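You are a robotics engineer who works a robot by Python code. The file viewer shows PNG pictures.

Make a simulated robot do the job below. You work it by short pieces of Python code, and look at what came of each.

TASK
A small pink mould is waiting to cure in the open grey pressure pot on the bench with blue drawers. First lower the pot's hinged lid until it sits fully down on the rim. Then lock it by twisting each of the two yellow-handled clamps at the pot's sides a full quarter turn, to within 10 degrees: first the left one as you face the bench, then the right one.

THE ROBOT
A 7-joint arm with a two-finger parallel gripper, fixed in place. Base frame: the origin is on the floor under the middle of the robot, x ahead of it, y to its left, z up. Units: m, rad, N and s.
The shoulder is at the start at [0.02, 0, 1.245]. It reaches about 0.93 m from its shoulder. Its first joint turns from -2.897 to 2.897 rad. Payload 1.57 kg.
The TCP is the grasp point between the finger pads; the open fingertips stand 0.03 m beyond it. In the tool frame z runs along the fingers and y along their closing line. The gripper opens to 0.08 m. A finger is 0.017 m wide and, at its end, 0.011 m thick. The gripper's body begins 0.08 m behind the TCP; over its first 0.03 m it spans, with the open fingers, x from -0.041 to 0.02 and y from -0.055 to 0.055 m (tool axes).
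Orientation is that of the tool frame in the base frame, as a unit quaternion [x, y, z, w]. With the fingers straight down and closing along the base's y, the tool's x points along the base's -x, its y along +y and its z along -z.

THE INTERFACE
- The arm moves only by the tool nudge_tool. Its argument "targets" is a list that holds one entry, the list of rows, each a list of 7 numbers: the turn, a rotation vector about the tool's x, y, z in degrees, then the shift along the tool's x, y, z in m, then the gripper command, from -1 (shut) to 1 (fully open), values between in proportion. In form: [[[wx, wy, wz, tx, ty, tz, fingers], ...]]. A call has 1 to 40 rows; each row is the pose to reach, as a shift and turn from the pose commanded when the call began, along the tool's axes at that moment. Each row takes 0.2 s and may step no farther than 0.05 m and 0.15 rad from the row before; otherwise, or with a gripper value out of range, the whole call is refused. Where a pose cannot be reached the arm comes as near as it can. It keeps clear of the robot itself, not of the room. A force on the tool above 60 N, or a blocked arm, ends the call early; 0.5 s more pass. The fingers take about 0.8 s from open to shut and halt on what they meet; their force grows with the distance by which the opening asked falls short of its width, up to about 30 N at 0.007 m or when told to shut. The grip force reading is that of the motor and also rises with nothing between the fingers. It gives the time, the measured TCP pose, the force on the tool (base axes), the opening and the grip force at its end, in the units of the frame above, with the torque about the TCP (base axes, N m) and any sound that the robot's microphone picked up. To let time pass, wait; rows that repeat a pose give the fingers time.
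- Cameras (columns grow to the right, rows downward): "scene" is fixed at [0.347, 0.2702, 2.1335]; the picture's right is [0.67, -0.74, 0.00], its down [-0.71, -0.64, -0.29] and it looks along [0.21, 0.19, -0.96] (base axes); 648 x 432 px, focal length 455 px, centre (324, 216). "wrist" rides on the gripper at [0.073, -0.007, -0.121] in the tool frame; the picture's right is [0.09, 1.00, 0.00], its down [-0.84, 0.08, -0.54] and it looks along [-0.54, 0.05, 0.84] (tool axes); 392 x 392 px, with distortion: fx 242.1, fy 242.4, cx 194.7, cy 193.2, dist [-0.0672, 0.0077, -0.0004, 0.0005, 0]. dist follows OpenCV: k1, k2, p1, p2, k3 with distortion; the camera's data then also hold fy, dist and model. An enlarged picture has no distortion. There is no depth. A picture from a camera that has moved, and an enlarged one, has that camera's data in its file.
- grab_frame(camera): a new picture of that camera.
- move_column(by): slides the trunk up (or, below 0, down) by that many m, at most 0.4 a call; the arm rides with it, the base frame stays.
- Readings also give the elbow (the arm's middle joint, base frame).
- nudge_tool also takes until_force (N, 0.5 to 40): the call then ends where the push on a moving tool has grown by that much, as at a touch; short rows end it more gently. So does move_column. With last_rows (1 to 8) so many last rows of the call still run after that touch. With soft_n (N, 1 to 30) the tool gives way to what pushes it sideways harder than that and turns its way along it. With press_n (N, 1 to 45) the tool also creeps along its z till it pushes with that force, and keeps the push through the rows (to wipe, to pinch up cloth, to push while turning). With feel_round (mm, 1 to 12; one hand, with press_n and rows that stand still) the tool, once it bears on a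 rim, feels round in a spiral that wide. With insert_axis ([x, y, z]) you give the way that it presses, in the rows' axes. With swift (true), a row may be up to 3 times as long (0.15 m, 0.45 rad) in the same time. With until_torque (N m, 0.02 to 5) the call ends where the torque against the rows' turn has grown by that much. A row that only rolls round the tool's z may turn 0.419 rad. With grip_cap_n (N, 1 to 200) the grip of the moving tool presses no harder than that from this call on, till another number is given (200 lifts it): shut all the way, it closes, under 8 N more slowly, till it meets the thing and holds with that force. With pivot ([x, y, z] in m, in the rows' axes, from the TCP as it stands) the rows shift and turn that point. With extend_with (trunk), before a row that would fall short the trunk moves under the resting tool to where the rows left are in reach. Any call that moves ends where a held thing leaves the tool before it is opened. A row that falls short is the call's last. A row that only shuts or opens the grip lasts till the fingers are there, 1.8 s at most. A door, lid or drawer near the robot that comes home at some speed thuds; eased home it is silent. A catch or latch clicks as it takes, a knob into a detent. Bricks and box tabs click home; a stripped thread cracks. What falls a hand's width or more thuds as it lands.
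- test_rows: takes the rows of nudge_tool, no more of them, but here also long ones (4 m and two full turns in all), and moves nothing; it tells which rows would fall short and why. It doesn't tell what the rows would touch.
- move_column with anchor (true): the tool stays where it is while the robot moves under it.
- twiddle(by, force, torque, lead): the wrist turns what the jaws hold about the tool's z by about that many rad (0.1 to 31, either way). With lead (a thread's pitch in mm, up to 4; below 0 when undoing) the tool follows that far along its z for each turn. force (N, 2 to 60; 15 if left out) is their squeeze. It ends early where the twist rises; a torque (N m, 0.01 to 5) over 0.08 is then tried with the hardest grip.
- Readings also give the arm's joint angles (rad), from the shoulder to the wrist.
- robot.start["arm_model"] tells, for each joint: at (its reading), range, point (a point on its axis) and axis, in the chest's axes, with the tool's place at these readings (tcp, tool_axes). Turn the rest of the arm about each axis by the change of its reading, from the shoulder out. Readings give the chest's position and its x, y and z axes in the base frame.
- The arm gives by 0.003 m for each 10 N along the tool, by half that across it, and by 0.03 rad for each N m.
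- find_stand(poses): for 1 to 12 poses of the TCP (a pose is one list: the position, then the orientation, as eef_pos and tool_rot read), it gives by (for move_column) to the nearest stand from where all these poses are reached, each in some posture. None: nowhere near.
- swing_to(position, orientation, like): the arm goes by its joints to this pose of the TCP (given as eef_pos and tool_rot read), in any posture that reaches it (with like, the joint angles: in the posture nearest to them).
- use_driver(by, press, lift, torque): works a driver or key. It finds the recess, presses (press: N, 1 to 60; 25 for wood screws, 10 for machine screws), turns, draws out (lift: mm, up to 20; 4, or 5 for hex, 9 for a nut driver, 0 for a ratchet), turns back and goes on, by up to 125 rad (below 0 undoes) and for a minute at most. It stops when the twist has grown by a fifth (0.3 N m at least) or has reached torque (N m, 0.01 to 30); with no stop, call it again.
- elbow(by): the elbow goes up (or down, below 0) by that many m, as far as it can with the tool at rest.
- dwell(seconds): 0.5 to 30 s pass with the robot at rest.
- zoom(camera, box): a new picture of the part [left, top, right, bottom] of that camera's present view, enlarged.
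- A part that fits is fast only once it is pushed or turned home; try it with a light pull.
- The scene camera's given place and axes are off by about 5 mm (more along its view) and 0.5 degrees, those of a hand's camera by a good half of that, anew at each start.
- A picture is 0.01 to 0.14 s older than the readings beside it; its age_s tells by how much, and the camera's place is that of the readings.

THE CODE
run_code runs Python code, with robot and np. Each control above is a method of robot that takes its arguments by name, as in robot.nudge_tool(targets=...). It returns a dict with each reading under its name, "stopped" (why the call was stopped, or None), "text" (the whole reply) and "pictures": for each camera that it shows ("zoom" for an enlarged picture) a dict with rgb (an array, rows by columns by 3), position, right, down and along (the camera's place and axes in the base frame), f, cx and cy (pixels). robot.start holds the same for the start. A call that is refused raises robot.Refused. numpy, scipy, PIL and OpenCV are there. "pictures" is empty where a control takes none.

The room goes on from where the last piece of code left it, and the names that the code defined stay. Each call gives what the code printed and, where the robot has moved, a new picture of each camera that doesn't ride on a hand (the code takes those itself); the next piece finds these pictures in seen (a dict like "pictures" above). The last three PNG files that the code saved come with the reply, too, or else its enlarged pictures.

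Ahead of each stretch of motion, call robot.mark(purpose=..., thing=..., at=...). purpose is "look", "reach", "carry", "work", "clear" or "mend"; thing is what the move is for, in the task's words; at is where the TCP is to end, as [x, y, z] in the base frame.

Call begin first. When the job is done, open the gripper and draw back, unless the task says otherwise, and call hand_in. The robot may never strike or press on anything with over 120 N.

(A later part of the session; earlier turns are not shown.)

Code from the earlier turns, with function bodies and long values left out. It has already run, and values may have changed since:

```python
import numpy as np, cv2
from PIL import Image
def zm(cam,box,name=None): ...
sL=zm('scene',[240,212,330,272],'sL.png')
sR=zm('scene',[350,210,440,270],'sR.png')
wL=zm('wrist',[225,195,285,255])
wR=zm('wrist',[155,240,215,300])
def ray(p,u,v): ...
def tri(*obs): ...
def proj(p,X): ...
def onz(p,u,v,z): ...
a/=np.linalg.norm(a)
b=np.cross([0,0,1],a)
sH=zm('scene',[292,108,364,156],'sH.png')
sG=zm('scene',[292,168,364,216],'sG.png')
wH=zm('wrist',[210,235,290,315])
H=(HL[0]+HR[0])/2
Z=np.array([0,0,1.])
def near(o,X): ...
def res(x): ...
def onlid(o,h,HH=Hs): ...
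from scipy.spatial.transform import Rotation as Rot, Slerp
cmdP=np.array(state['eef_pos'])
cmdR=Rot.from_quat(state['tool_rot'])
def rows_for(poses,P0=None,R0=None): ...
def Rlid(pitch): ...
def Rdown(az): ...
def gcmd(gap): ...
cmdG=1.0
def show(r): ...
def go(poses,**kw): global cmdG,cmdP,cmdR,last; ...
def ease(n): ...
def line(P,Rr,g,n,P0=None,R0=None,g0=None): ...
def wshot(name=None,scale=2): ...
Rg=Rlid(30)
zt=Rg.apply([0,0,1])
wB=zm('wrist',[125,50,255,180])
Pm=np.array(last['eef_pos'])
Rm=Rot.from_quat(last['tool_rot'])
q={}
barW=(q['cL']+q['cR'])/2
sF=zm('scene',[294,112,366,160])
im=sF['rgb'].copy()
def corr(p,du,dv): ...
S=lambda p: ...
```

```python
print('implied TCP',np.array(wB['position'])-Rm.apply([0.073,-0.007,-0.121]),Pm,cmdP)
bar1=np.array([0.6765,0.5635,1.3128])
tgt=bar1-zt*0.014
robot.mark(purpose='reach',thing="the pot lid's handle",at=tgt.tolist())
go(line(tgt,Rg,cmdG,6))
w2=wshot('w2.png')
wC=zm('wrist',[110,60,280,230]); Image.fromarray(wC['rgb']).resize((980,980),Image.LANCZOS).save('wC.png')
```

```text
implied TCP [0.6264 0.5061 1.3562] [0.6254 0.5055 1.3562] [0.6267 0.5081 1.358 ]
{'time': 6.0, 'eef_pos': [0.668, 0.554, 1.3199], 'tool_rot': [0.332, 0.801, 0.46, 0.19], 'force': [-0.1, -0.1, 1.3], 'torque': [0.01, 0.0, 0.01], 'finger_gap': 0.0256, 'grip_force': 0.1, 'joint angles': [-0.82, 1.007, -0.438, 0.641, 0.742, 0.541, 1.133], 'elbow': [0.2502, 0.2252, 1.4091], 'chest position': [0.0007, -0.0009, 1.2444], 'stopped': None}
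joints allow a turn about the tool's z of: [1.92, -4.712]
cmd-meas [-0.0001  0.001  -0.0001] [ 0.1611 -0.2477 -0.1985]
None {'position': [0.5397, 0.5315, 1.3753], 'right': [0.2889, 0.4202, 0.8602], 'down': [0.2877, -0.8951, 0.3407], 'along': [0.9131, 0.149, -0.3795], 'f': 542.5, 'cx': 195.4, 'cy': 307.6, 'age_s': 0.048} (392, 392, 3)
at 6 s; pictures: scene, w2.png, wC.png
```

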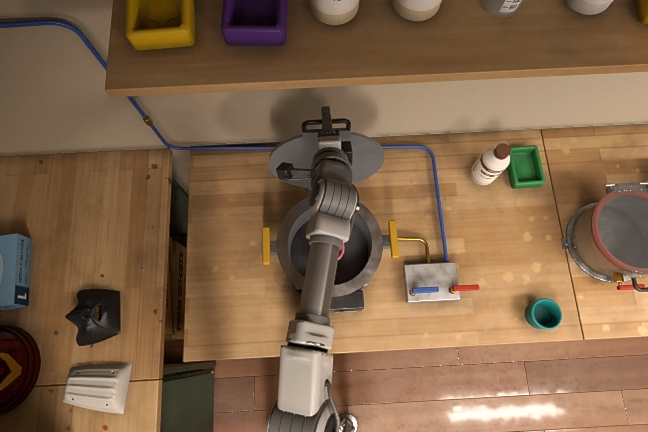

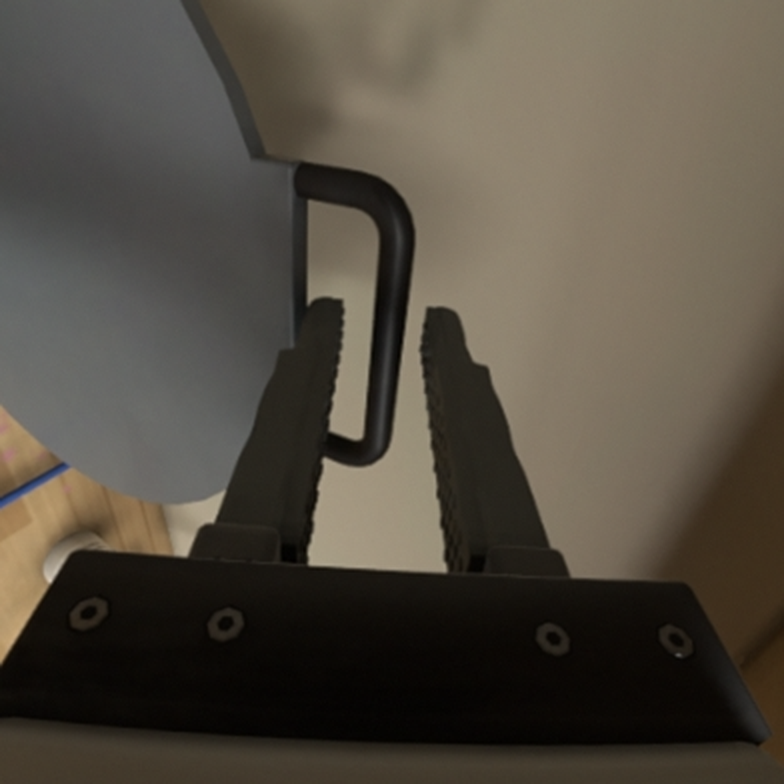

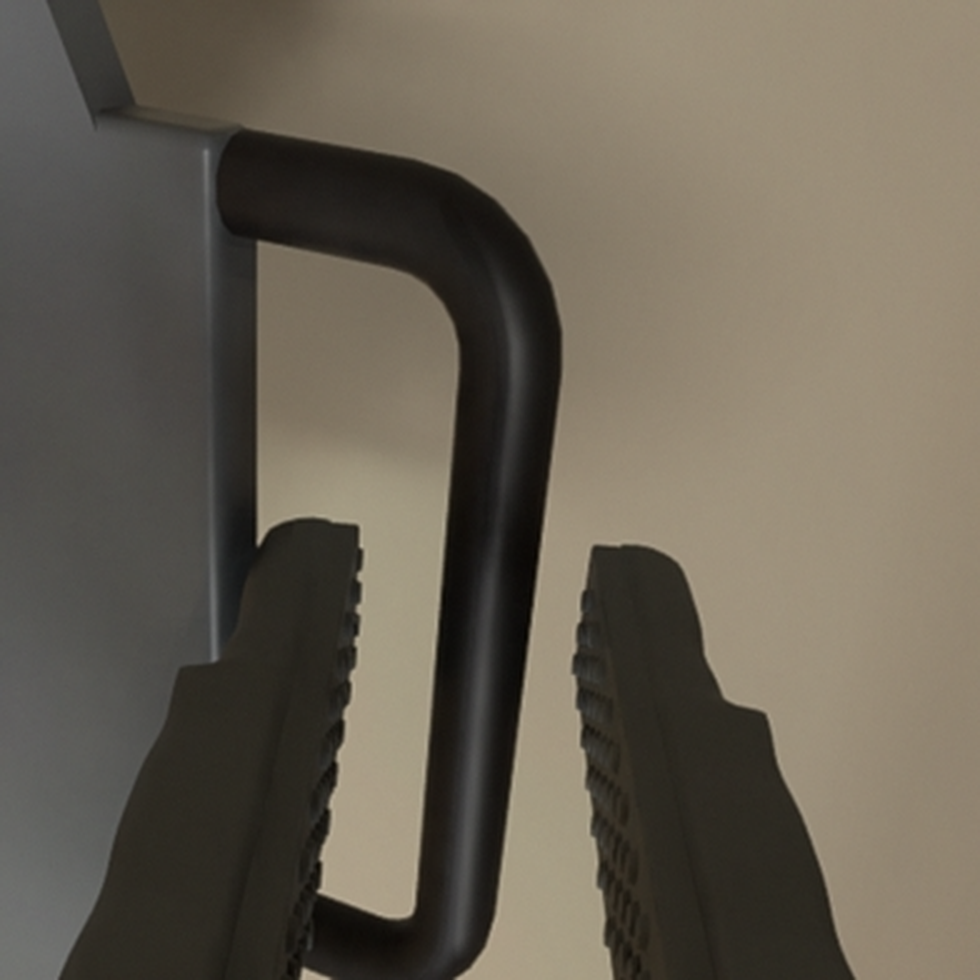

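```python
Pm=np.array(last['eef_pos']);Rm=Rot.from_quat(last['tool_rot'])
Wc=lambda p:corr(p,-0.006,0)
o={}
for nm,o0,o1,o2 in [('cL',(sH,107,132),(wB,566/2.5,184/2.5),(wC,520/2.5,232/2.5)),('cR',(sH,510,113),(wB,498/2.5,937/2.5),(wC,451/2.5,968/2.5)),('tabL',(sH,93,226),(wB,284/2.5,110/2.5),(wC,207/2.5,150/2.5)),('notch',(sH,97,258),(wB,183/2.5,88/2.5),(wC,94/2.5,124/2.5))]:
    X,e=tri((Wc(o1[0]),*o1[1:]),(Wc(o2[0]),*o2[1:]));X2,e2=tri((S(o0[0]),*o0[1:]),(Wc(o2[0]),*o2[1:]));o[nm]=(X,X2)
    print(nm,X,np.round(e,4),Rm.inv().apply(X-Pm),'| with scene',X2,np.round(e2,4),Rm.inv().apply(X2-Pm))
print((o['cL'][0]+o['cR'][0])/2,(o['cL'][1]+o['cR'][1])/2)
```

```text
cL [0.6542 0.6045 1.3055] [0.0004 0.0004] [0.0454 0.0006 0.0297] | with scene [0.6429 0.5956 1.3129] [0.0015 0.0015] [ 0.0472 -0.0002  0.0136]
cR [0.7098 0.5329 1.3125] [0.0005 0.0005] [-0.0445  0.001   0.0163] | with scene [0.7073 0.5318 1.3133] [0.0013 0.0013] [-0.0435  0.0005  0.0138]
tabL [0.6439 0.5996 1.2733] [0. 0.] [ 0.0492 -0.0326  0.0366] | with scene [0.6345 0.5928 1.2826] [0.0006 0.0006] [ 0.0511 -0.0304  0.0221]
notch [0.6386 0.5962 1.2635] [0.0002 0.0002] [ 0.0505 -0.0442  0.0363] | with scene [0.6336 0.5921 1.269 ] [0.0009 0.0009] [ 0.0511 -0.0427  0.028 ]
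[0.682  0.5687 1.309 ] [0.6751 0.5637 1.3131]
at 6 s; pictures: none, as the robot has not moved
```

```python
robot.mark(purpose='reach',thing="the pot lid's handle",at=cmdP.tolist())
go([(cmdP,cmdR,-1)],grip_cap_n=15)
w3=wshot('w3.png')
H1=np.array([0.655,0.5408,1.002])
barG=cmdP+zt*0.0145
Rb=np.hypot((barG-H1)@b,(barG-H1)@Z);th0=np.arctan2((barG-H1)@Z,-(barG-H1)@b);da=(barG-H1)@a;print(Rb,np.degrees(th0),da)
def arcP(t,offs): return H1+a*da+Rb*(-b*np.cos(t)+Z*np.sin(t))-zt*offs
arc=[(arcP(th0+(np.radians(5)-th0)*s,0.0145-0.002*s),Rg,-1) for s in ease(22)]
print(robot.test_rows(targets=rows_for(arc))['text'])
```

```text
{'time': 7.3, 'eef_pos': [0.6681, 0.5541, 1.32], 'tool_rot': [0.334, 0.798, 0.463, 0.191], 'force': [0.6, 1.4, 2.7], 'torque': [0.13, 0.11, -0.13], 'finger_gap': 0.0099, 'grip_force': 18.1, 'joint angles': [-0.82, 1.002, -0.431, 0.653, 0.747, 0.529, 1.126], 'elbow': [0.2482, 0.225, 1.4156], 'chest position': [0.0007, -0.0007, 1.2444], 'stopped': None}
mean force: [0.19, 0.4, 0.97]
joints allow a turn about the tool's z of: [1.92, -4.712]
cmd-meas [-0.0002  0.0009 -0.0002] [-0.2785 -0.0814  0.086 ]
0.31216211803664395 95.82549764499583 -0.000952020331147161
every row is in reach
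at 7 s; pictures: scene, w3.png
```

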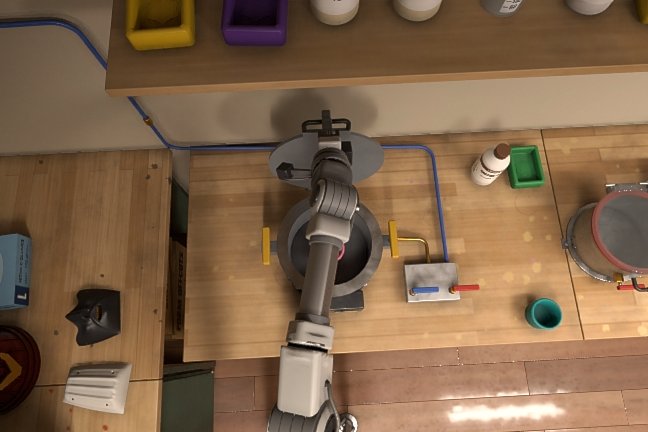

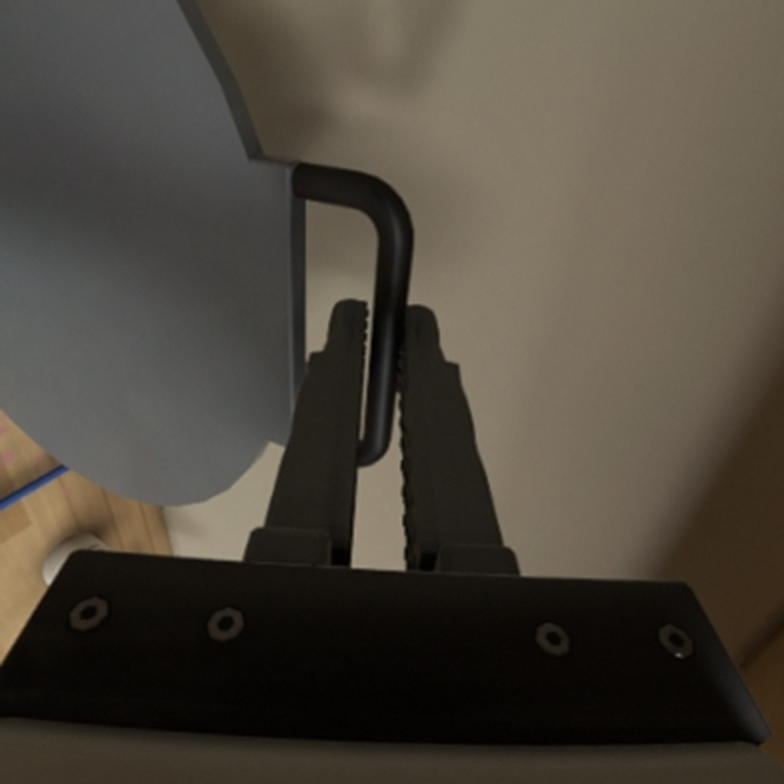

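```python
robot.mark(purpose='work',thing="the pot's hinged lid",at=arcP(0,0.0125).tolist())
arc=[(arcP(th0+(np.radians(50)-th0)*s,0.0145-0.002*s),Rg,-1) for s in ease(12)]
go(arc)
w4=wshot('w4.png')
```

```text
{'time': 10.1, 'eef_pos': [0.5044, 0.392, 1.2515], 'tool_rot': [0.333, 0.796, 0.467, 0.194], 'force': [0.3, -2.2, 9.6], 'torque': [0.13, -0.08, -0.02], 'finger_gap': 0.0099, 'grip_force': 17.9, 'joint angles': [0.131, 0.543, 0.969, 1.969, 0.668, -0.316, 0.531], 'elbow': [0.2272, -0.0007, 1.5438], 'chest position': [-0.0013, -0.0007, 1.2451], 'stopped': None}
joints allow a turn about the tool's z of: [4.014, -6.283]
cmd-meas [-0.0001  0.0004 -0.0041] [-0.6142  0.4429  0.1413]
at 10 s; pictures: scene, w4.png
```

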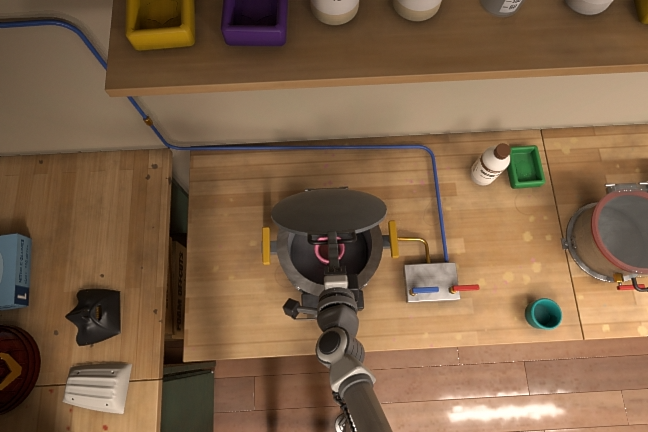

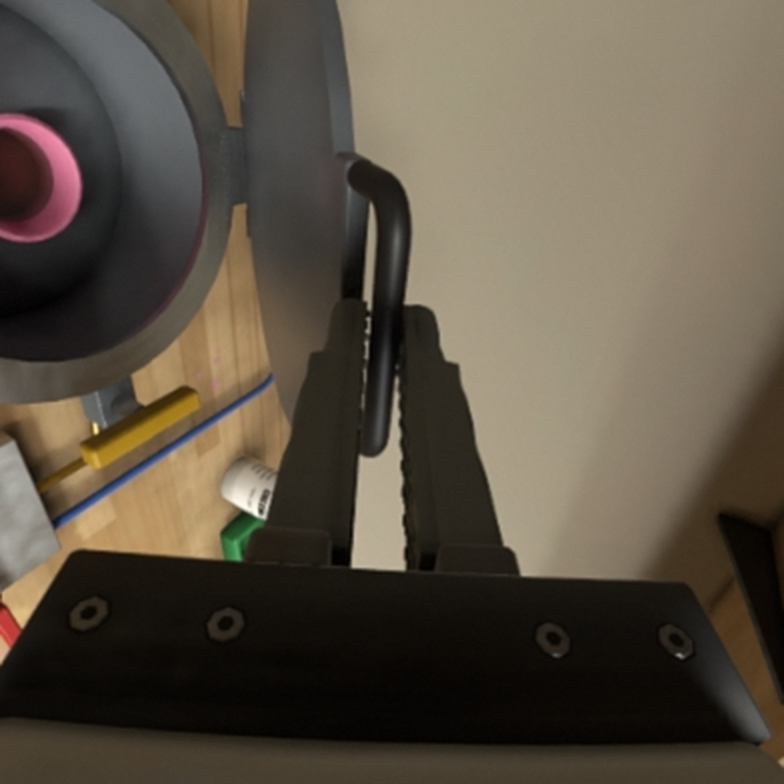

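```python
wD=zm('wrist',[30,180,110,260]); wE=zm('wrist',[100,35,230,165])
Image.fromarray(np.hstack([wD['rgb'],wE['rgb']])).resize((1568,784),Image.LANCZOS).save('wDE.png')
print(robot.test_rows(targets=rows_for([(arcP(t,0.0125),Rg,-1) for t in np.radians(np.linspace(45,-2,10))]))['text'])
```

```text
None {'position': [0.3754, 0.3674, 1.3048], 'right': [0.2812, 0.4075, 0.8687], 'down': [0.2805, -0.9007, 0.3318], 'along': [0.9178, 0.1503, -0.3676], 'f': 1107.1, 'cx': 782.7, 'cy': 68.3, 'age_s': 0.024} (392, 392, 3)
None {'position': [0.3754, 0.3674, 1.3048], 'right': [0.2812, 0.4075, 0.8687], 'down': [0.2805, -0.9007, 0.3318], 'along': [0.9178, 0.1503, -0.3676], 'f': 696.9, 'cx': 285.5, 'cy': 473.0, 'age_s': 0.024} (392, 392, 3)
every row is in reach
at 10 s; pictures: scene, wDE.png
```

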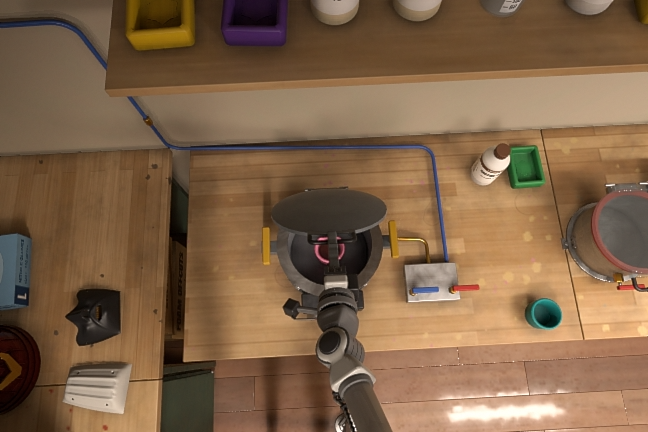

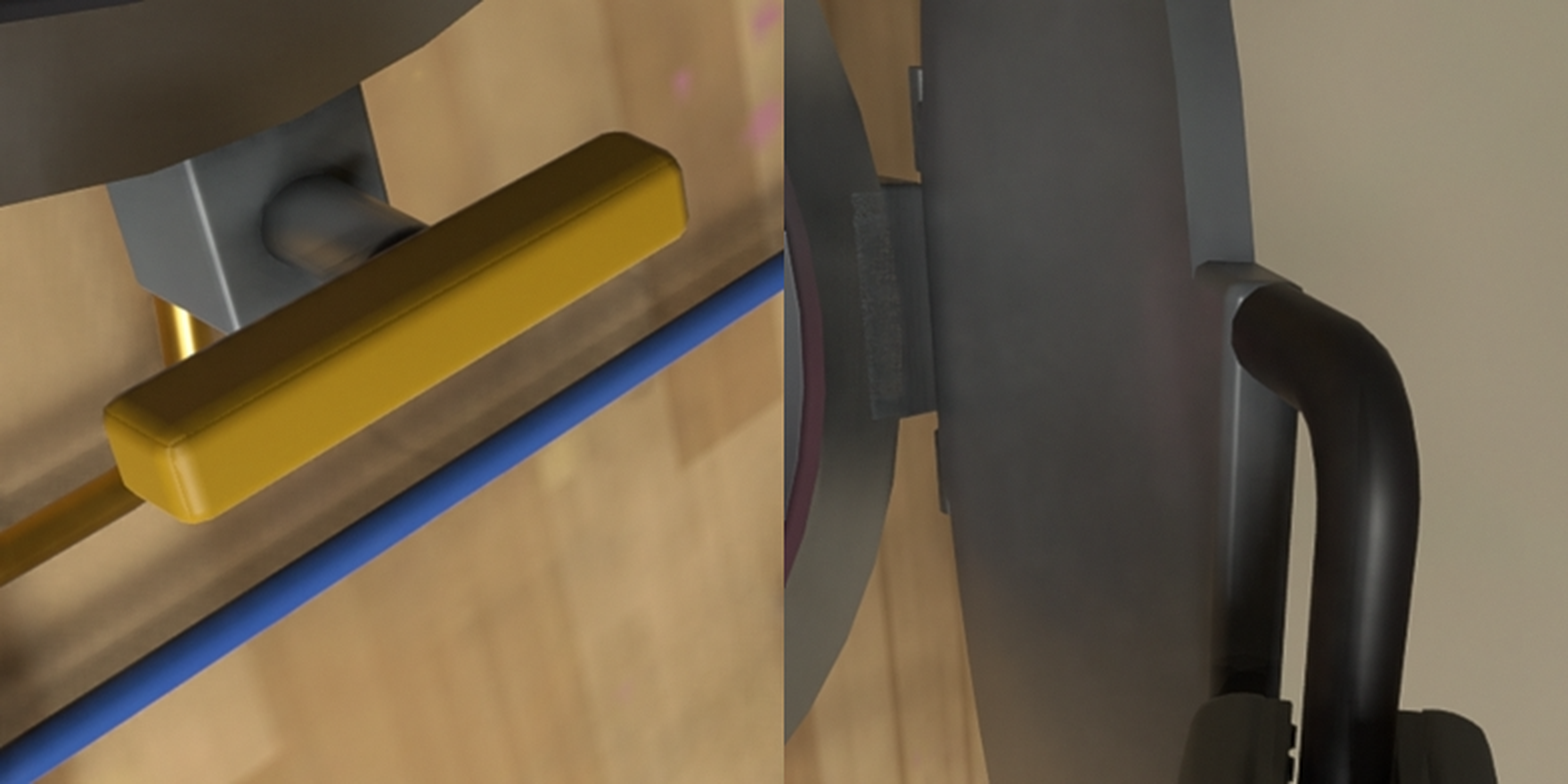

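```python
for nm,o0,o1,o2 in [('Rn',(sR,327,334),(wR,(945-784)/2,330/2),(wD,186/2,480/2)),('Rf',(sR,303,78),(wR,(1172-784)/2,503/2),(wD,683/2,192/2)),('HL',(sG,118,198),(wH,411/2,241/2),(wE,(922-784)/2,66/2)),('HR',(sG,507,178),(wH,152/2,375/2),(wE,(952-784)/2,513/2))]:
    print(nm,tri((S(o0[0]),*o0[1:]),(Wc(o1[0]),*o1[1:]),(Wc(o2[0]),*o2[1:])),tri((Wc(o1[0]),*o1[1:]),(Wc(o2[0]),*o2[1:])))
robot.mark(purpose='work',thing="the pot's hinged lid",at=arcP(0,0.0125).tolist())
t1=np.radians(50)
arc=[(arcP(t1+(np.radians(4)-t1)*s,0.0125),Rg,-1) for s in ease(13)]
go(arc)
w5=wshot('w5.png')
```

```text
Rn (array([0.6267, 0.2905, 1.0353]), [0.000994981079726669, 0.0015894609709585046, 0.0016405376110519175]) (array([0.6203, 0.292 , 1.0414]), [0.001222987100393065, 0.0012229871003932296])
Rf (array([0.6916, 0.3541, 1.0342]), [0.0006209973794510466, 0.0010351349573899135, 0.0012742166020565334]) (array([0.6883, 0.3544, 1.0369]), [0.0011032243217427961, 0.0011032243217426673])
HL (array([0.6122, 0.5811, 1.0027]), [0.001224180927481749, 0.0011653505748586332, 0.0013927447484766774]) (array([0.6095, 0.5801, 1.0053]), [0.0010129113726945176, 0.001012911372694606])
HR (array([0.6938, 0.5003, 1.0025]), [0.0007621396858912049, 0.0011061780117916946, 0.0010952444391369657]) (array([0.6879, 0.4988, 1.0076]), [0.0009121232862441741, 0.0009121232862441592])
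{'time': 13.0, 'eef_pos': [0.4261, 0.313, 1.0297], 'tool_rot': [0.331, 0.798, 0.464, 0.195], 'force': [4.3, 0.3, 1.3], 'torque': [-0.05, -0.18, -0.04], 'finger_gap': 0.0099, 'grip_force': 17.9, 'joint angles': [0.237, 1.103, 0.887, 2.346, 0.042, -0.962, 0.651], 'elbow': [0.3445, -0.0509, 1.3903], 'chest position': [0.0001, -0.0008, 1.2442], 'stopped': None}
joints allow a turn about the tool's z of: [3.491, -6.283]
cmd-meas [-0.0004  0.0014  0.0003] [-0.1514  0.482   0.0007]
at 13 s; pictures: scene, w5.png
```

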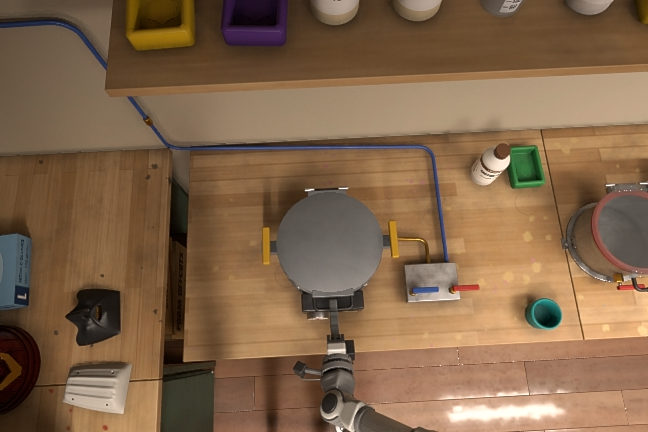

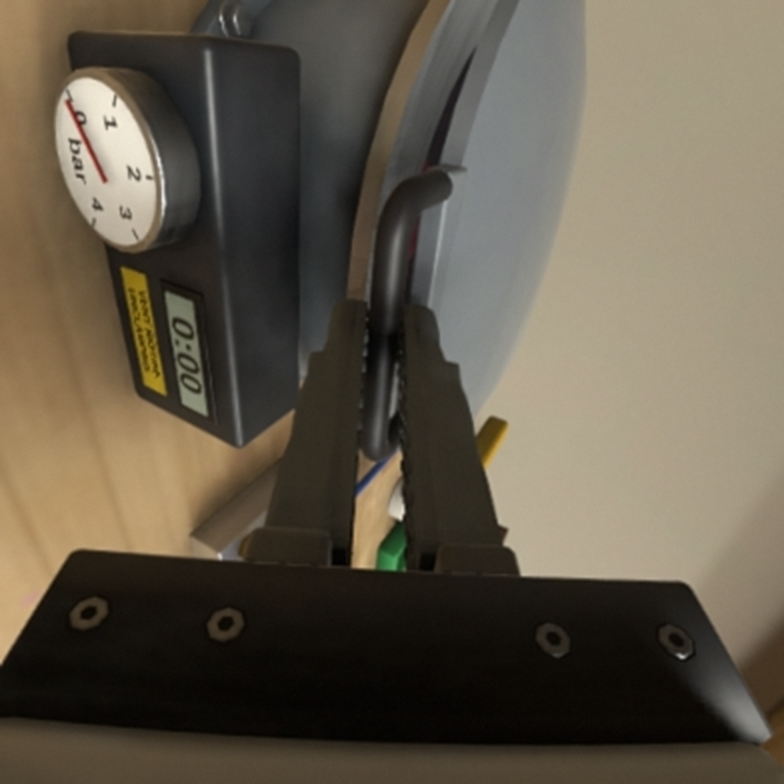

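```python
robot.mark(purpose='work',thing="the pot's hinged lid",at=arcP(0,0.0125).tolist())
arc=[(arcP(t,0.0125),Rg,-1) for t in np.radians(np.linspace(4,-2,11)[1:])]
go(arc,until_force=9)
w6=wshot('w6.png')
wF=zm('wrist',[140,0,290,150]); Image.fromarray(wF['rgb']).resize((980,980),Image.LANCZOS).save('wF.png')
```

```text
{'time': 15.1, 'eef_pos': [0.4242, 0.3129, 1.0114], 'tool_rot': [0.329, 0.799, 0.464, 0.195], 'force': [1.2, 1.0, 0.3], 'torque': [0.02, -0.15, 0.0], 'finger_gap': 0.0099, 'grip_force': 17.6, 'joint angles': [0.227, 1.15, 0.855, 2.328, 0.002, -0.981, 0.648], 'elbow': [0.3547, -0.0506, 1.3733], 'chest position': [0.0, -0.0007, 1.2441], 'stopped': "stopped in row 8: the force on the tool changed by as much as was asked; the commanded pose now lies on the row's line, as far along as the tool got"}
joints allow a turn about the tool's z of: [3.491, -6.283]
stopped in row 8: the force on the tool changed by as much as was asked; the commanded pose now lies on the row's line, as far along as the tool got
cmd-meas [0. 0. 0.] [0. 0. 0.]
None {'position': [0.2957, 0.2865, 1.0668], 'right': [0.2782, 0.4177, 0.8649], 'down': [0.2835, -0.896, 0.3415], 'along': [0.9177, 0.1502, -0.3677], 'f': 592.7, 'cx': 143.3, 'cy': 497.8, 'age_s': 0.049} (392, 392, 3)
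at 15 s; pictures: scene, w6.png, wF.png
```

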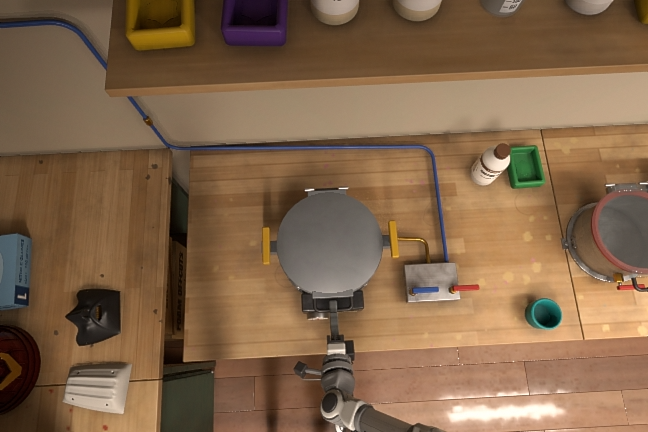

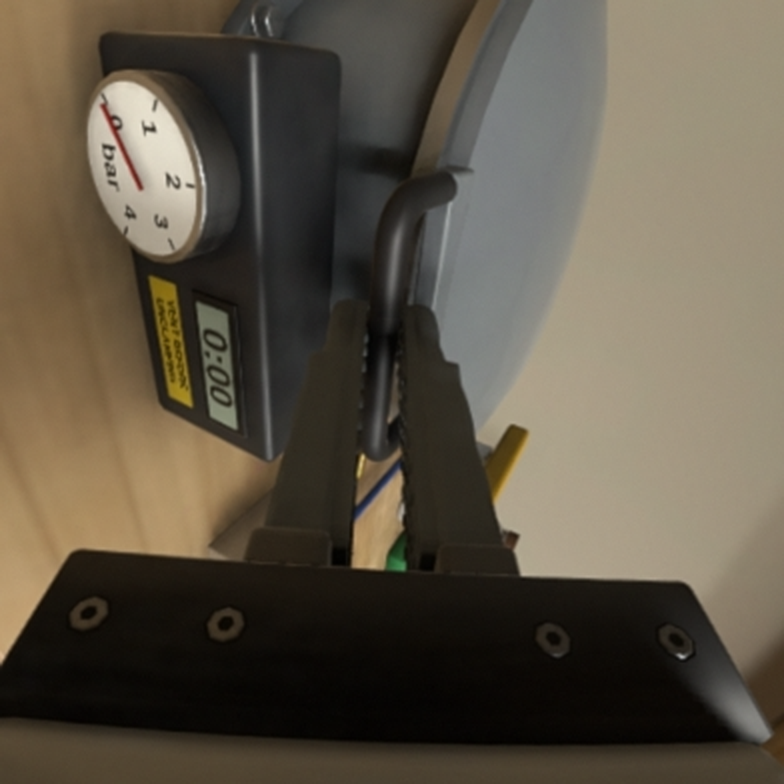

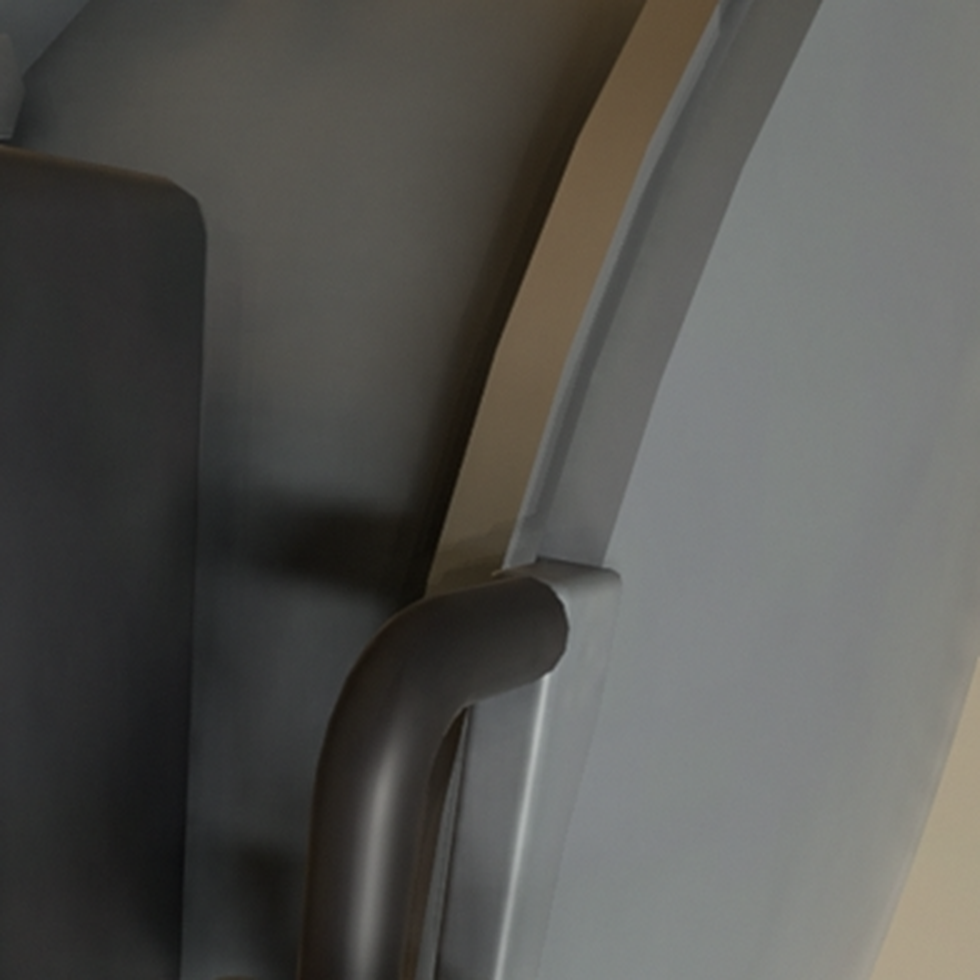

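```python
def Rclamp(az,tilt=0,taz=None):
    R0=Rdown(az)
    if tilt==0: return R0
    dvec=np.array([np.cos(np.radians(taz)),np.sin(np.radians(taz)),0])  # wrist leans toward this azimuth
    return Rot.from_rotvec(np.cross(Z,dvec)*np.radians(tilt))*R0
azb=np.degrees(np.arctan2(-b[1],-b[0]))%360;print(azb)
Ltop=np.array([0.436,0.545,1.035]);Rtop=np.array([0.659,0.3223,1.035])
def bez(ctrl,s):
    c=[np.array(x,float) for x in ctrl]
    while len(c)>1:c=[c[i]*(1-s)+c[i+1]*s for i in range(len(c)-1)]
    return c[0]
def sm(x): x=np.clip(x,0,1);return x*x*(3-2*x)
P0=cmdP.copy();R0=cmdR;preL=Ltop+Z*0.075;RL=Rclamp(azb)
sl=Slerp([0,1],Rot.concatenate([R0,RL]))
g1=gcmd(0.026);g2=gcmd(0.04)
ctrl=[P0,P0-zt*0.10,P0-zt*0.10+Z*0.11-a*0.02,preL+Z*0.05-b*0.03,preL]
N=24
path=[(P0,R0,g1)]
for i,s in enumerate(ease(N)):
    tt=(i+1)/N
    path.append((bez(ctrl,s),sl(sm((tt-0.15)/0.85)),g1+(g2-g1)*sm((tt-0.4)/0.5)))
for P,Rr,g in path[:14]: print(P, 'tip rel bar',R0.inv().apply(P+Rr.apply([0,0,0.03])-(P0+zt*0.015)))
rr=np.array(rows_for(path)[0]);print('max step',np.max(np.linalg.norm(np.diff(rr[:,3:6],axis=0),axis=1)),max((path[i][1].inv()*path[i+1][1]).magnitude() for i in range(N)))
print(robot.test_rows(targets=rows_for(path))['text'])
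full=[(P0-zt*0.05,R0,0),(preL,RL,0)]+[(Ltop+Z*0.011,Rclamp(azb+d),0) for d in(0,-45,-92,0,45,92)]
print(robot.test_rows(targets=rows_for(full))['text'])
```

```text
224.8102668267374
[0.4242 0.3129 1.0114] tip rel bar [0.     0.0001 0.015 ]
[0.423  0.3117 1.0124] tip rel bar [0.     0.0001 0.013 ]
[0.4195 0.3083 1.0155] tip rel bar [0.0001 0.0004 0.0072]
[0.4142 0.3033 1.0206] tip rel bar [ 0.0002  0.0013 -0.0016]
[0.4076 0.2975 1.0279] tip rel bar [ 0.0008  0.0033 -0.0128]
[0.4004 0.292  1.0374] tip rel bar [ 0.0023  0.0068 -0.0253]
[0.3931 0.288  1.0488] tip rel bar [ 0.005   0.0122 -0.038 ]
[0.3865 0.2865 1.0619] tip rel bar [ 0.0094  0.0198 -0.0495]
[0.3812 0.2887 1.076 ] tip rel bar [ 0.0157  0.0298 -0.0585]
[0.3775 0.2957 1.0904] tip rel bar [ 0.0241  0.0419 -0.064 ]
[0.3758 0.3078 1.1042] tip rel bar [ 0.0347  0.0559 -0.0649]
[0.3763 0.3252 1.1168] tip rel bar [ 0.0474  0.0711 -0.0608]
[0.3789 0.3473 1.1272] tip rel bar [ 0.0618  0.0867 -0.0516]
[0.3834 0.3733 1.1351] tip rel bar [ 0.0773  0.102  -0.0379]
max step 0.0298178486592399 0.13368401708300817
every row is in reach
every row is in reach
at 15 s; pictures: scene
```

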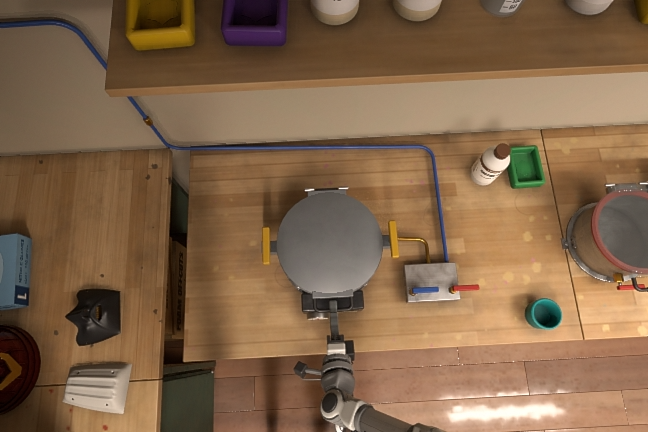

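```python
P1=P0-zt*0.04
robot.mark(purpose='clear',thing="the pot lid's handle",at=P1.tolist())
go([(P0,R0,g1)]+line(P1,R0,g1,3,g0=g1))
ctrl=[P1,P1+Z*0.10-b*0.01,preL+Z*0.04-b*0.04,preL]
N=20
path=[(bez(ctrl,s),sl(s),g1+(g2-g1)*s) for s in ease(N)]
for P,Rr,g in path[:9]: print('tip rel bar',R0.inv().apply(P+Rr.apply([0,0,0.03])-(P0+zt*0.015)))
t=robot.test_rows(targets=rows_for(path))['text'];print(t)
if 'every row' in t:
    robot.mark(purpose='reach',thing="the left yellow-handled clamp",at=(Ltop+Z*0.011).tolist())
    go(path)
    w7=wshot('w7.png')
    wG=zm('wrist',[120,60,270,210]); Image.fromarray(wG['rgb']).resize((980,980),Image.LANCZOS).save('wG.png')
```

```text
{'time': 16.6, 'eef_pos': [0.3991, 0.289, 1.033], 'tool_rot': [0.332, 0.801, 0.461, 0.19], 'force': [0.3, -0.3, 0.1], 'torque': [-0.02, 0.02, -0.01], 'finger_gap': 0.0259, 'grip_force': 0.2, 'joint angles': [0.29, 1.086, 0.881, 2.45, 0.005, -1.011, 0.665], 'elbow': [0.3421, -0.0668, 1.3922], 'chest position': [-0.0001, -0.0007, 1.2442], 'stopped': None}
joints allow a turn about the tool's z of: [3.491, -6.283]
cmd-meas [ 0.0005 -0.0005 -0.0016] [ 0.1255 -0.7749  0.0005]
tip rel bar [ 0.0002  0.002  -0.0262]
tip rel bar [ 0.001   0.0067 -0.0294]
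tip rel bar [ 0.003   0.014  -0.0335]
tip rel bar [ 0.0069  0.0239 -0.0371]
tip rel bar [ 0.0134  0.0358 -0.039 ]
tip rel bar [ 0.0227  0.0493 -0.0381]
tip rel bar [ 0.035   0.064  -0.0339]
tip rel bar [ 0.0499  0.0791 -0.0262]
tip rel bar [ 0.0665  0.0939 -0.0151]
every row is in reach
{'time': 21.1, 'eef_pos': [0.438, 0.5457, 1.109], 'tool_rot': [-0.379, 0.925, 0.004, -0.005], 'force': [-0.3, -0.1, -0.3], 'torque': [0.0, 0.03, 0.01], 'finger_gap': 0.0398, 'grip_force': 0.0, 'joint angles': [-0.857, 1.192, 0.23, 0.525, -0.204, 1.442, 0.194], 'elbow': [0.2391, 0.2674, 1.3452], 'chest position': [-0.0001, -0.0007, 1.2442], 'stopped': None}
joints allow a turn about the tool's z of: [2.967, -3.316]
cmd-meas [-0.002  -0.0007  0.001 ] [-0.2055 -0.7047  0.2495]
None {'position': [0.3909, 0.49, 1.2315], 'right': [-0.7633, 0.6459, 0.0117], 'down': [0.5499, 0.64, 0.5366], 'along': [0.3391, 0.4161, -0.8438], 'f': 615.8, 'cx': 195.3, 'cy': 348.2, 'age_s': 0.049} (392, 392, 3)
at 21 s; pictures: scene, w7.png, wG.png
```

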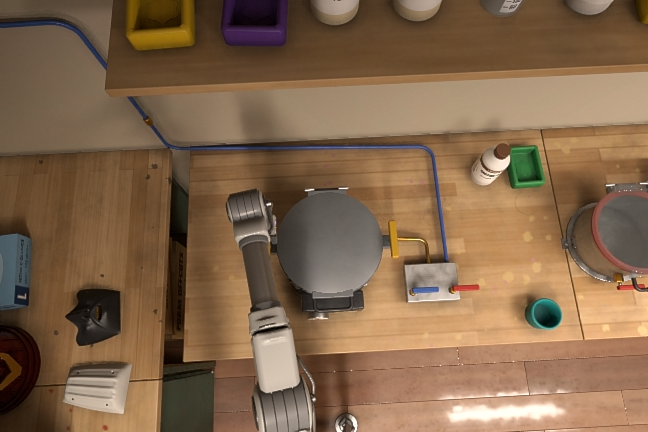

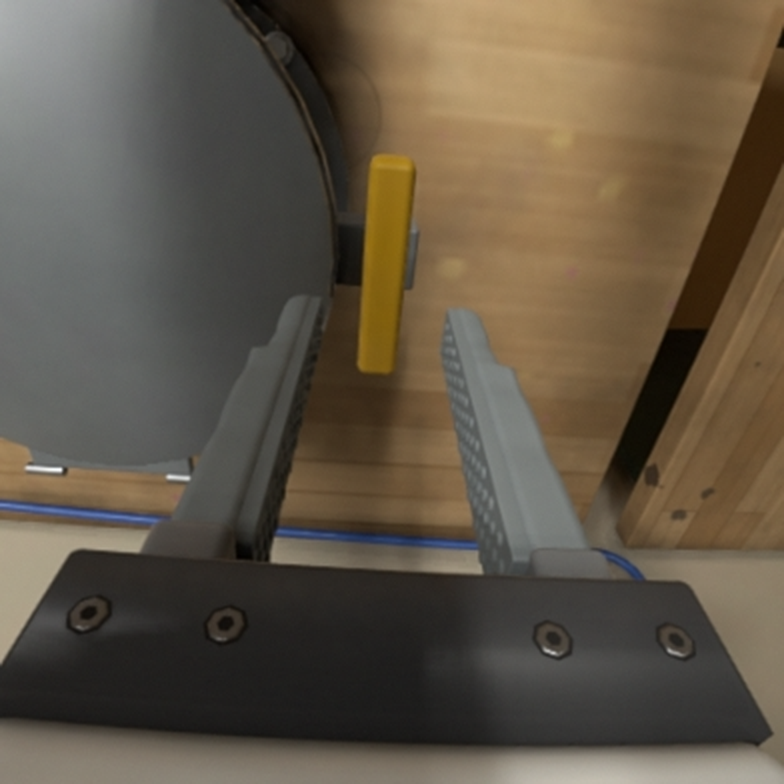

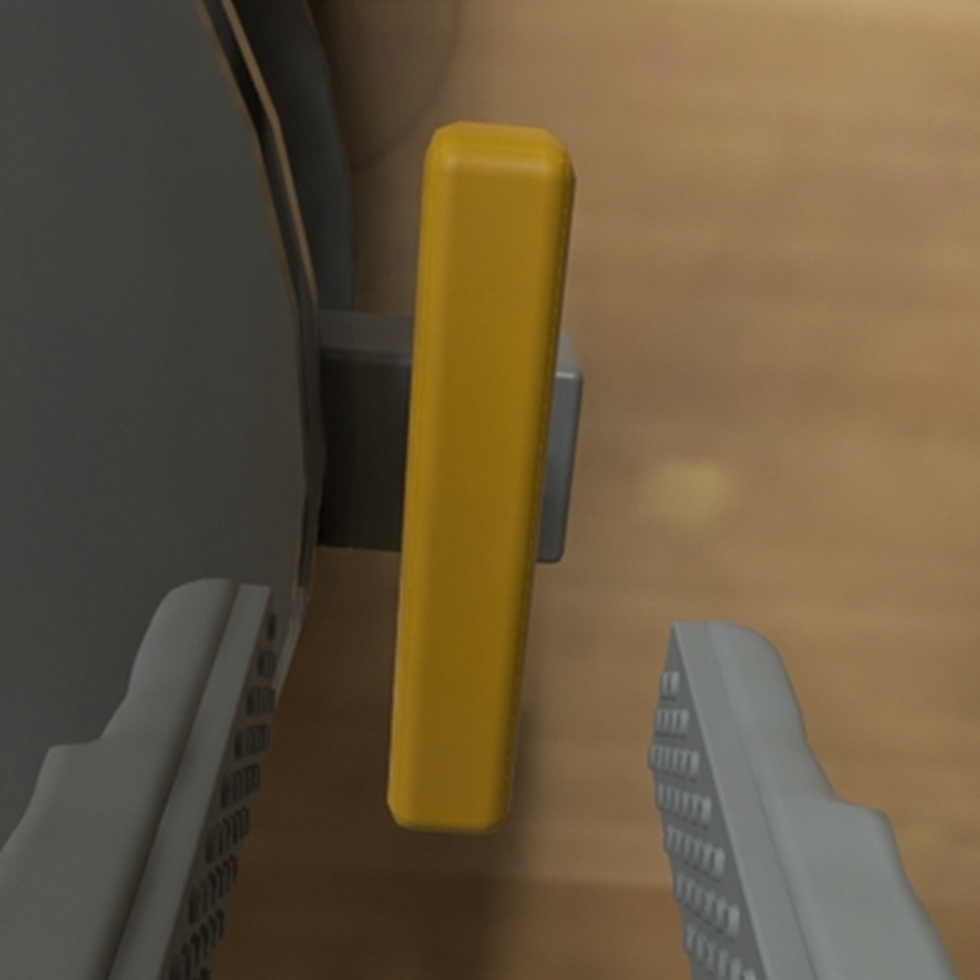

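```python
Ln=tri((S(sL),191,367),(Wc(wL),303/2,279/2),(Wc(wG),500/2.5,160/2.5));Lf=tri((S(sL),185,112),(Wc(wL),505/2,519/2),(Wc(wG),448/2.5,826/2.5))
print(Ln,Lf)
n_=onz(Wc(wG),500/2.5,158/2.5,1.035);f_=onz(Wc(wG),448/2.5,828/2.5,1.035);print(n_,f_,(n_+f_)/2,np.linalg.norm(n_-f_),np.degrees(np.arctan2(*(n_-f_)[[1,0]]))%360)
print('width',np.linalg.norm(onz(Wc(wG),408/2.5,480/2.5,1.033)-onz(Wc(wG),545/2.5,490/2.5,1.033)))
# lug's outer corners
c1=tri((Wc(wL),408/2,215/2),(Wc(wG),581/2.5,374/2.5),(S(sL),156,295));c2=tri((Wc(wL),475/2,293/2),(Wc(wG),561/2.5,561/2.5),(S(sL),154,213));print(c1,c2)
mid=(n_+f_)/2;lm=(c1[0]+c2[0])/2;print('lug mid rel handle',(lm-mid)@a,(lm-mid)@b,(lm-mid)@Z)
sLid=zm('scene',[250,175,430,325],'sLid.png')
```

```text
(array([0.4039, 0.5135, 1.0341]), [0.0006416688029782932, 0.0005155934468756188, 0.0005484072469381262]) (array([0.4664, 0.5756, 1.0378]), [0.000591244703969022, 0.0013212023461411627, 0.0011536366121664102])
[0.4043 0.5132 1.035 ] [0.4685 0.5782 1.035 ] [0.4364 0.5457 1.035 ] 0.09143039618036893 225.32962519265888
width 0.018113293607973494
(array([0.4166, 0.5502, 0.9897]), [0.00027480145862052066, 0.0007545301057072531, 0.0006456785905677293]) (array([0.4376, 0.5715, 0.9905]), [0.00022928489514974866, 0.000942786361164139, 0.0007509089138883023])
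lug mid rel handle -0.017309283235765343 0.004082719562609158 -0.0449281317515815
sLid.png {'position': [0.347, 0.2702, 2.1335], 'right': [0.67, -0.7424, 0.0], 'down': [-0.7107, -0.6414, -0.2892], 'along': [0.2147, 0.1938, -0.9573], 'f': 1309.9, 'cx': 277.9, 'cy': 118.1, 'age_s': 0.024} (432, 648, 3)
at 21 s; pictures: sLid.png
```

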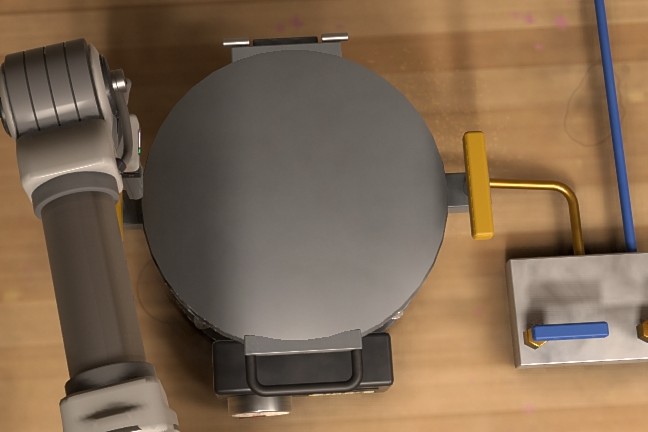

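```python
Lg=np.array([0.4367,0.5461,1.046]);azL=225.1;RL=Rclamp(azL)
robot.mark(purpose='reach',thing="the left yellow-handled clamp",at=Lg.tolist())
p=line(Lg,RL,gcmd(0.034),6)
go(p+[(Lg,RL,-1)],grip_cap_n=200)
w8=wshot('w8.png')
```

```text
{'time': 23.2, 'eef_pos': [0.4371, 0.5476, 1.0463], 'tool_rot': [-0.383, 0.924, 0.0, -0.005], 'force': [-1.5, -0.3, -0.2], 'torque': [-0.04, -0.02, 0.02], 'finger_gap': 0.0181, 'grip_force': 29.9, 'joint angles': [-0.859, 1.26, 0.22, 0.572, -0.211, 1.33, 0.194], 'elbow': [0.2444, 0.2723, 1.3236], 'chest position': [-0.0001, -0.0006, 1.2442], 'stopped': None}
joints allow a turn about the tool's z of: [2.967, -3.316]
cmd-meas [-0.0004 -0.0015 -0.0003] [ 0.2197 -0.529   0.0718]
at 23 s; pictures: scene, w8.png
```

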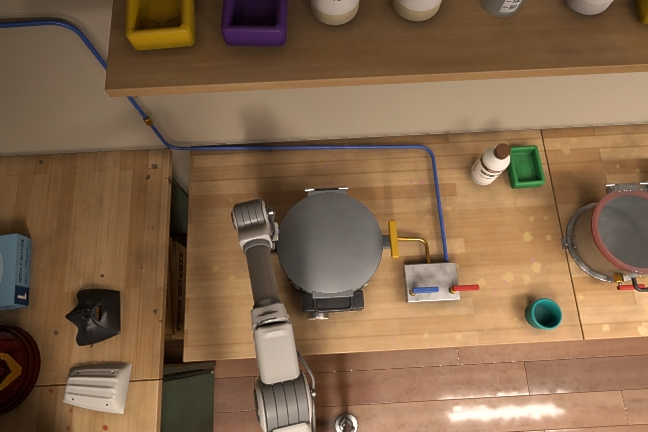

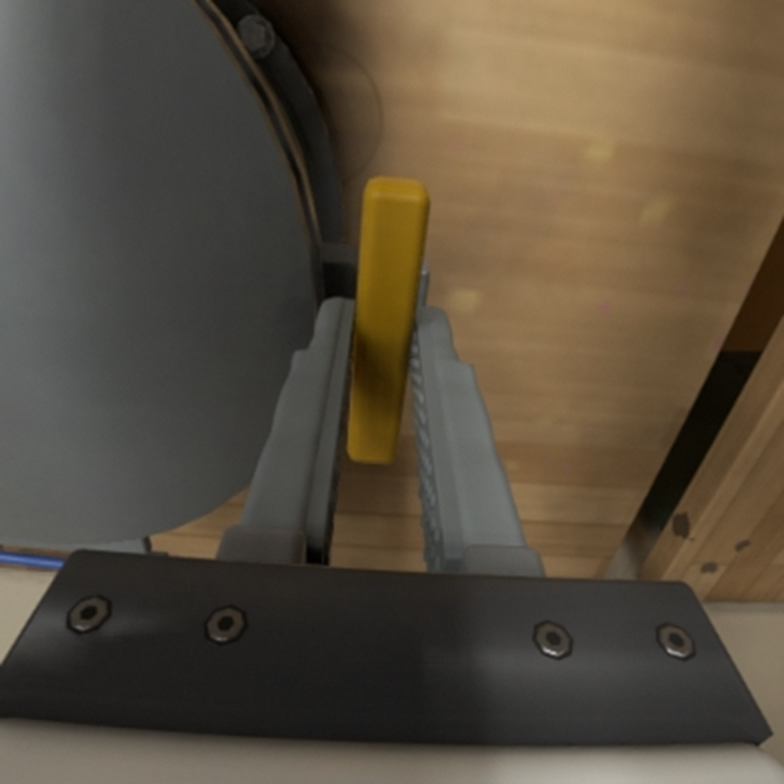

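```python
robot.mark(purpose='work',thing="the left yellow-handled clamp",at=Lg.tolist())
go([(Lg,Rclamp(azL-d),-1) for d in (1.5,3.5,6,9,12,15,18,20)],until_torque=0.5)
w9=wshot('w9.png')
```

```text
{'time': 24.1, 'eef_pos': [0.4372, 0.5477, 1.0463], 'tool_rot': [-0.384, 0.924, -0.001, -0.003], 'force': [-0.6, 0.8, 0.1], 'torque': [0.01, -0.05, 0.11], 'finger_gap': 0.018, 'grip_force': 29.8, 'joint angles': [-0.859, 1.257, 0.218, 0.581, -0.211, 1.323, 0.194], 'elbow': [0.2455, 0.2735, 1.3268], 'chest position': [-0.0001, -0.0007, 1.2442], 'stopped': 'stopped in row 3: the torque grew by the amount asked; the commanded pose is now the measured one'}
joints allow a turn about the tool's z of: [2.967, -3.316]
stopped in row 3: the torque grew by the amount asked; the commanded pose is now the measured one
cmd-meas [0. 0. 0.] [0. 0. 0.]
at 24 s; pictures: scene, w9.png
```

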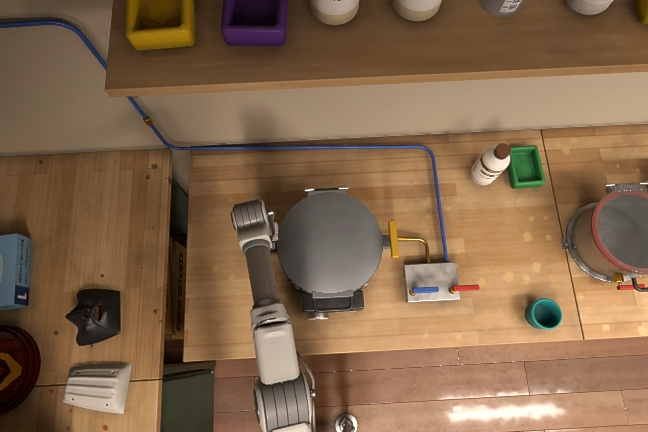

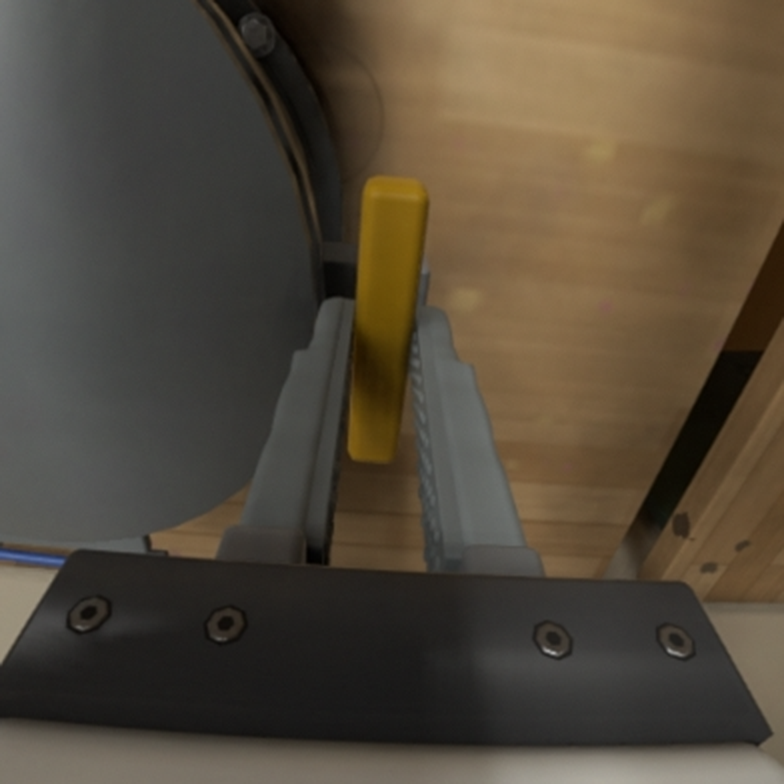

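```python
robot.mark(purpose='work',thing="the left yellow-handled clamp",at=Lg.tolist())
go([(Lg,Rclamp(azL+d),-1) for d in (1.5,3.5,6,9,12,15,18,20)],until_torque=0.5)
w9=wshot('w9.png')
```

```text
{'time': 26.1, 'eef_pos': [0.4388, 0.546, 1.0473], 'tool_rot': [-0.531, 0.847, 0.0, 0.001], 'force': [6.2, 8.5, -0.1], 'torque': [-0.08, 0.16, -0.15], 'finger_gap': 0.0181, 'grip_force': 29.9, 'joint angles': [-0.841, 1.239, 0.26, 0.621, -0.255, 1.299, -0.124], 'elbow': [0.2462, 0.269, 1.3282], 'chest position': [0.001, 0.0026, 1.2458], 'stopped': None}
joints allow a turn about the tool's z of: [3.316, -2.967]
cmd-meas [-0.0021  0.0001 -0.0013] [-0.0617  0.0966  0.9313]
at 26 s; pictures: scene, w9.png
```

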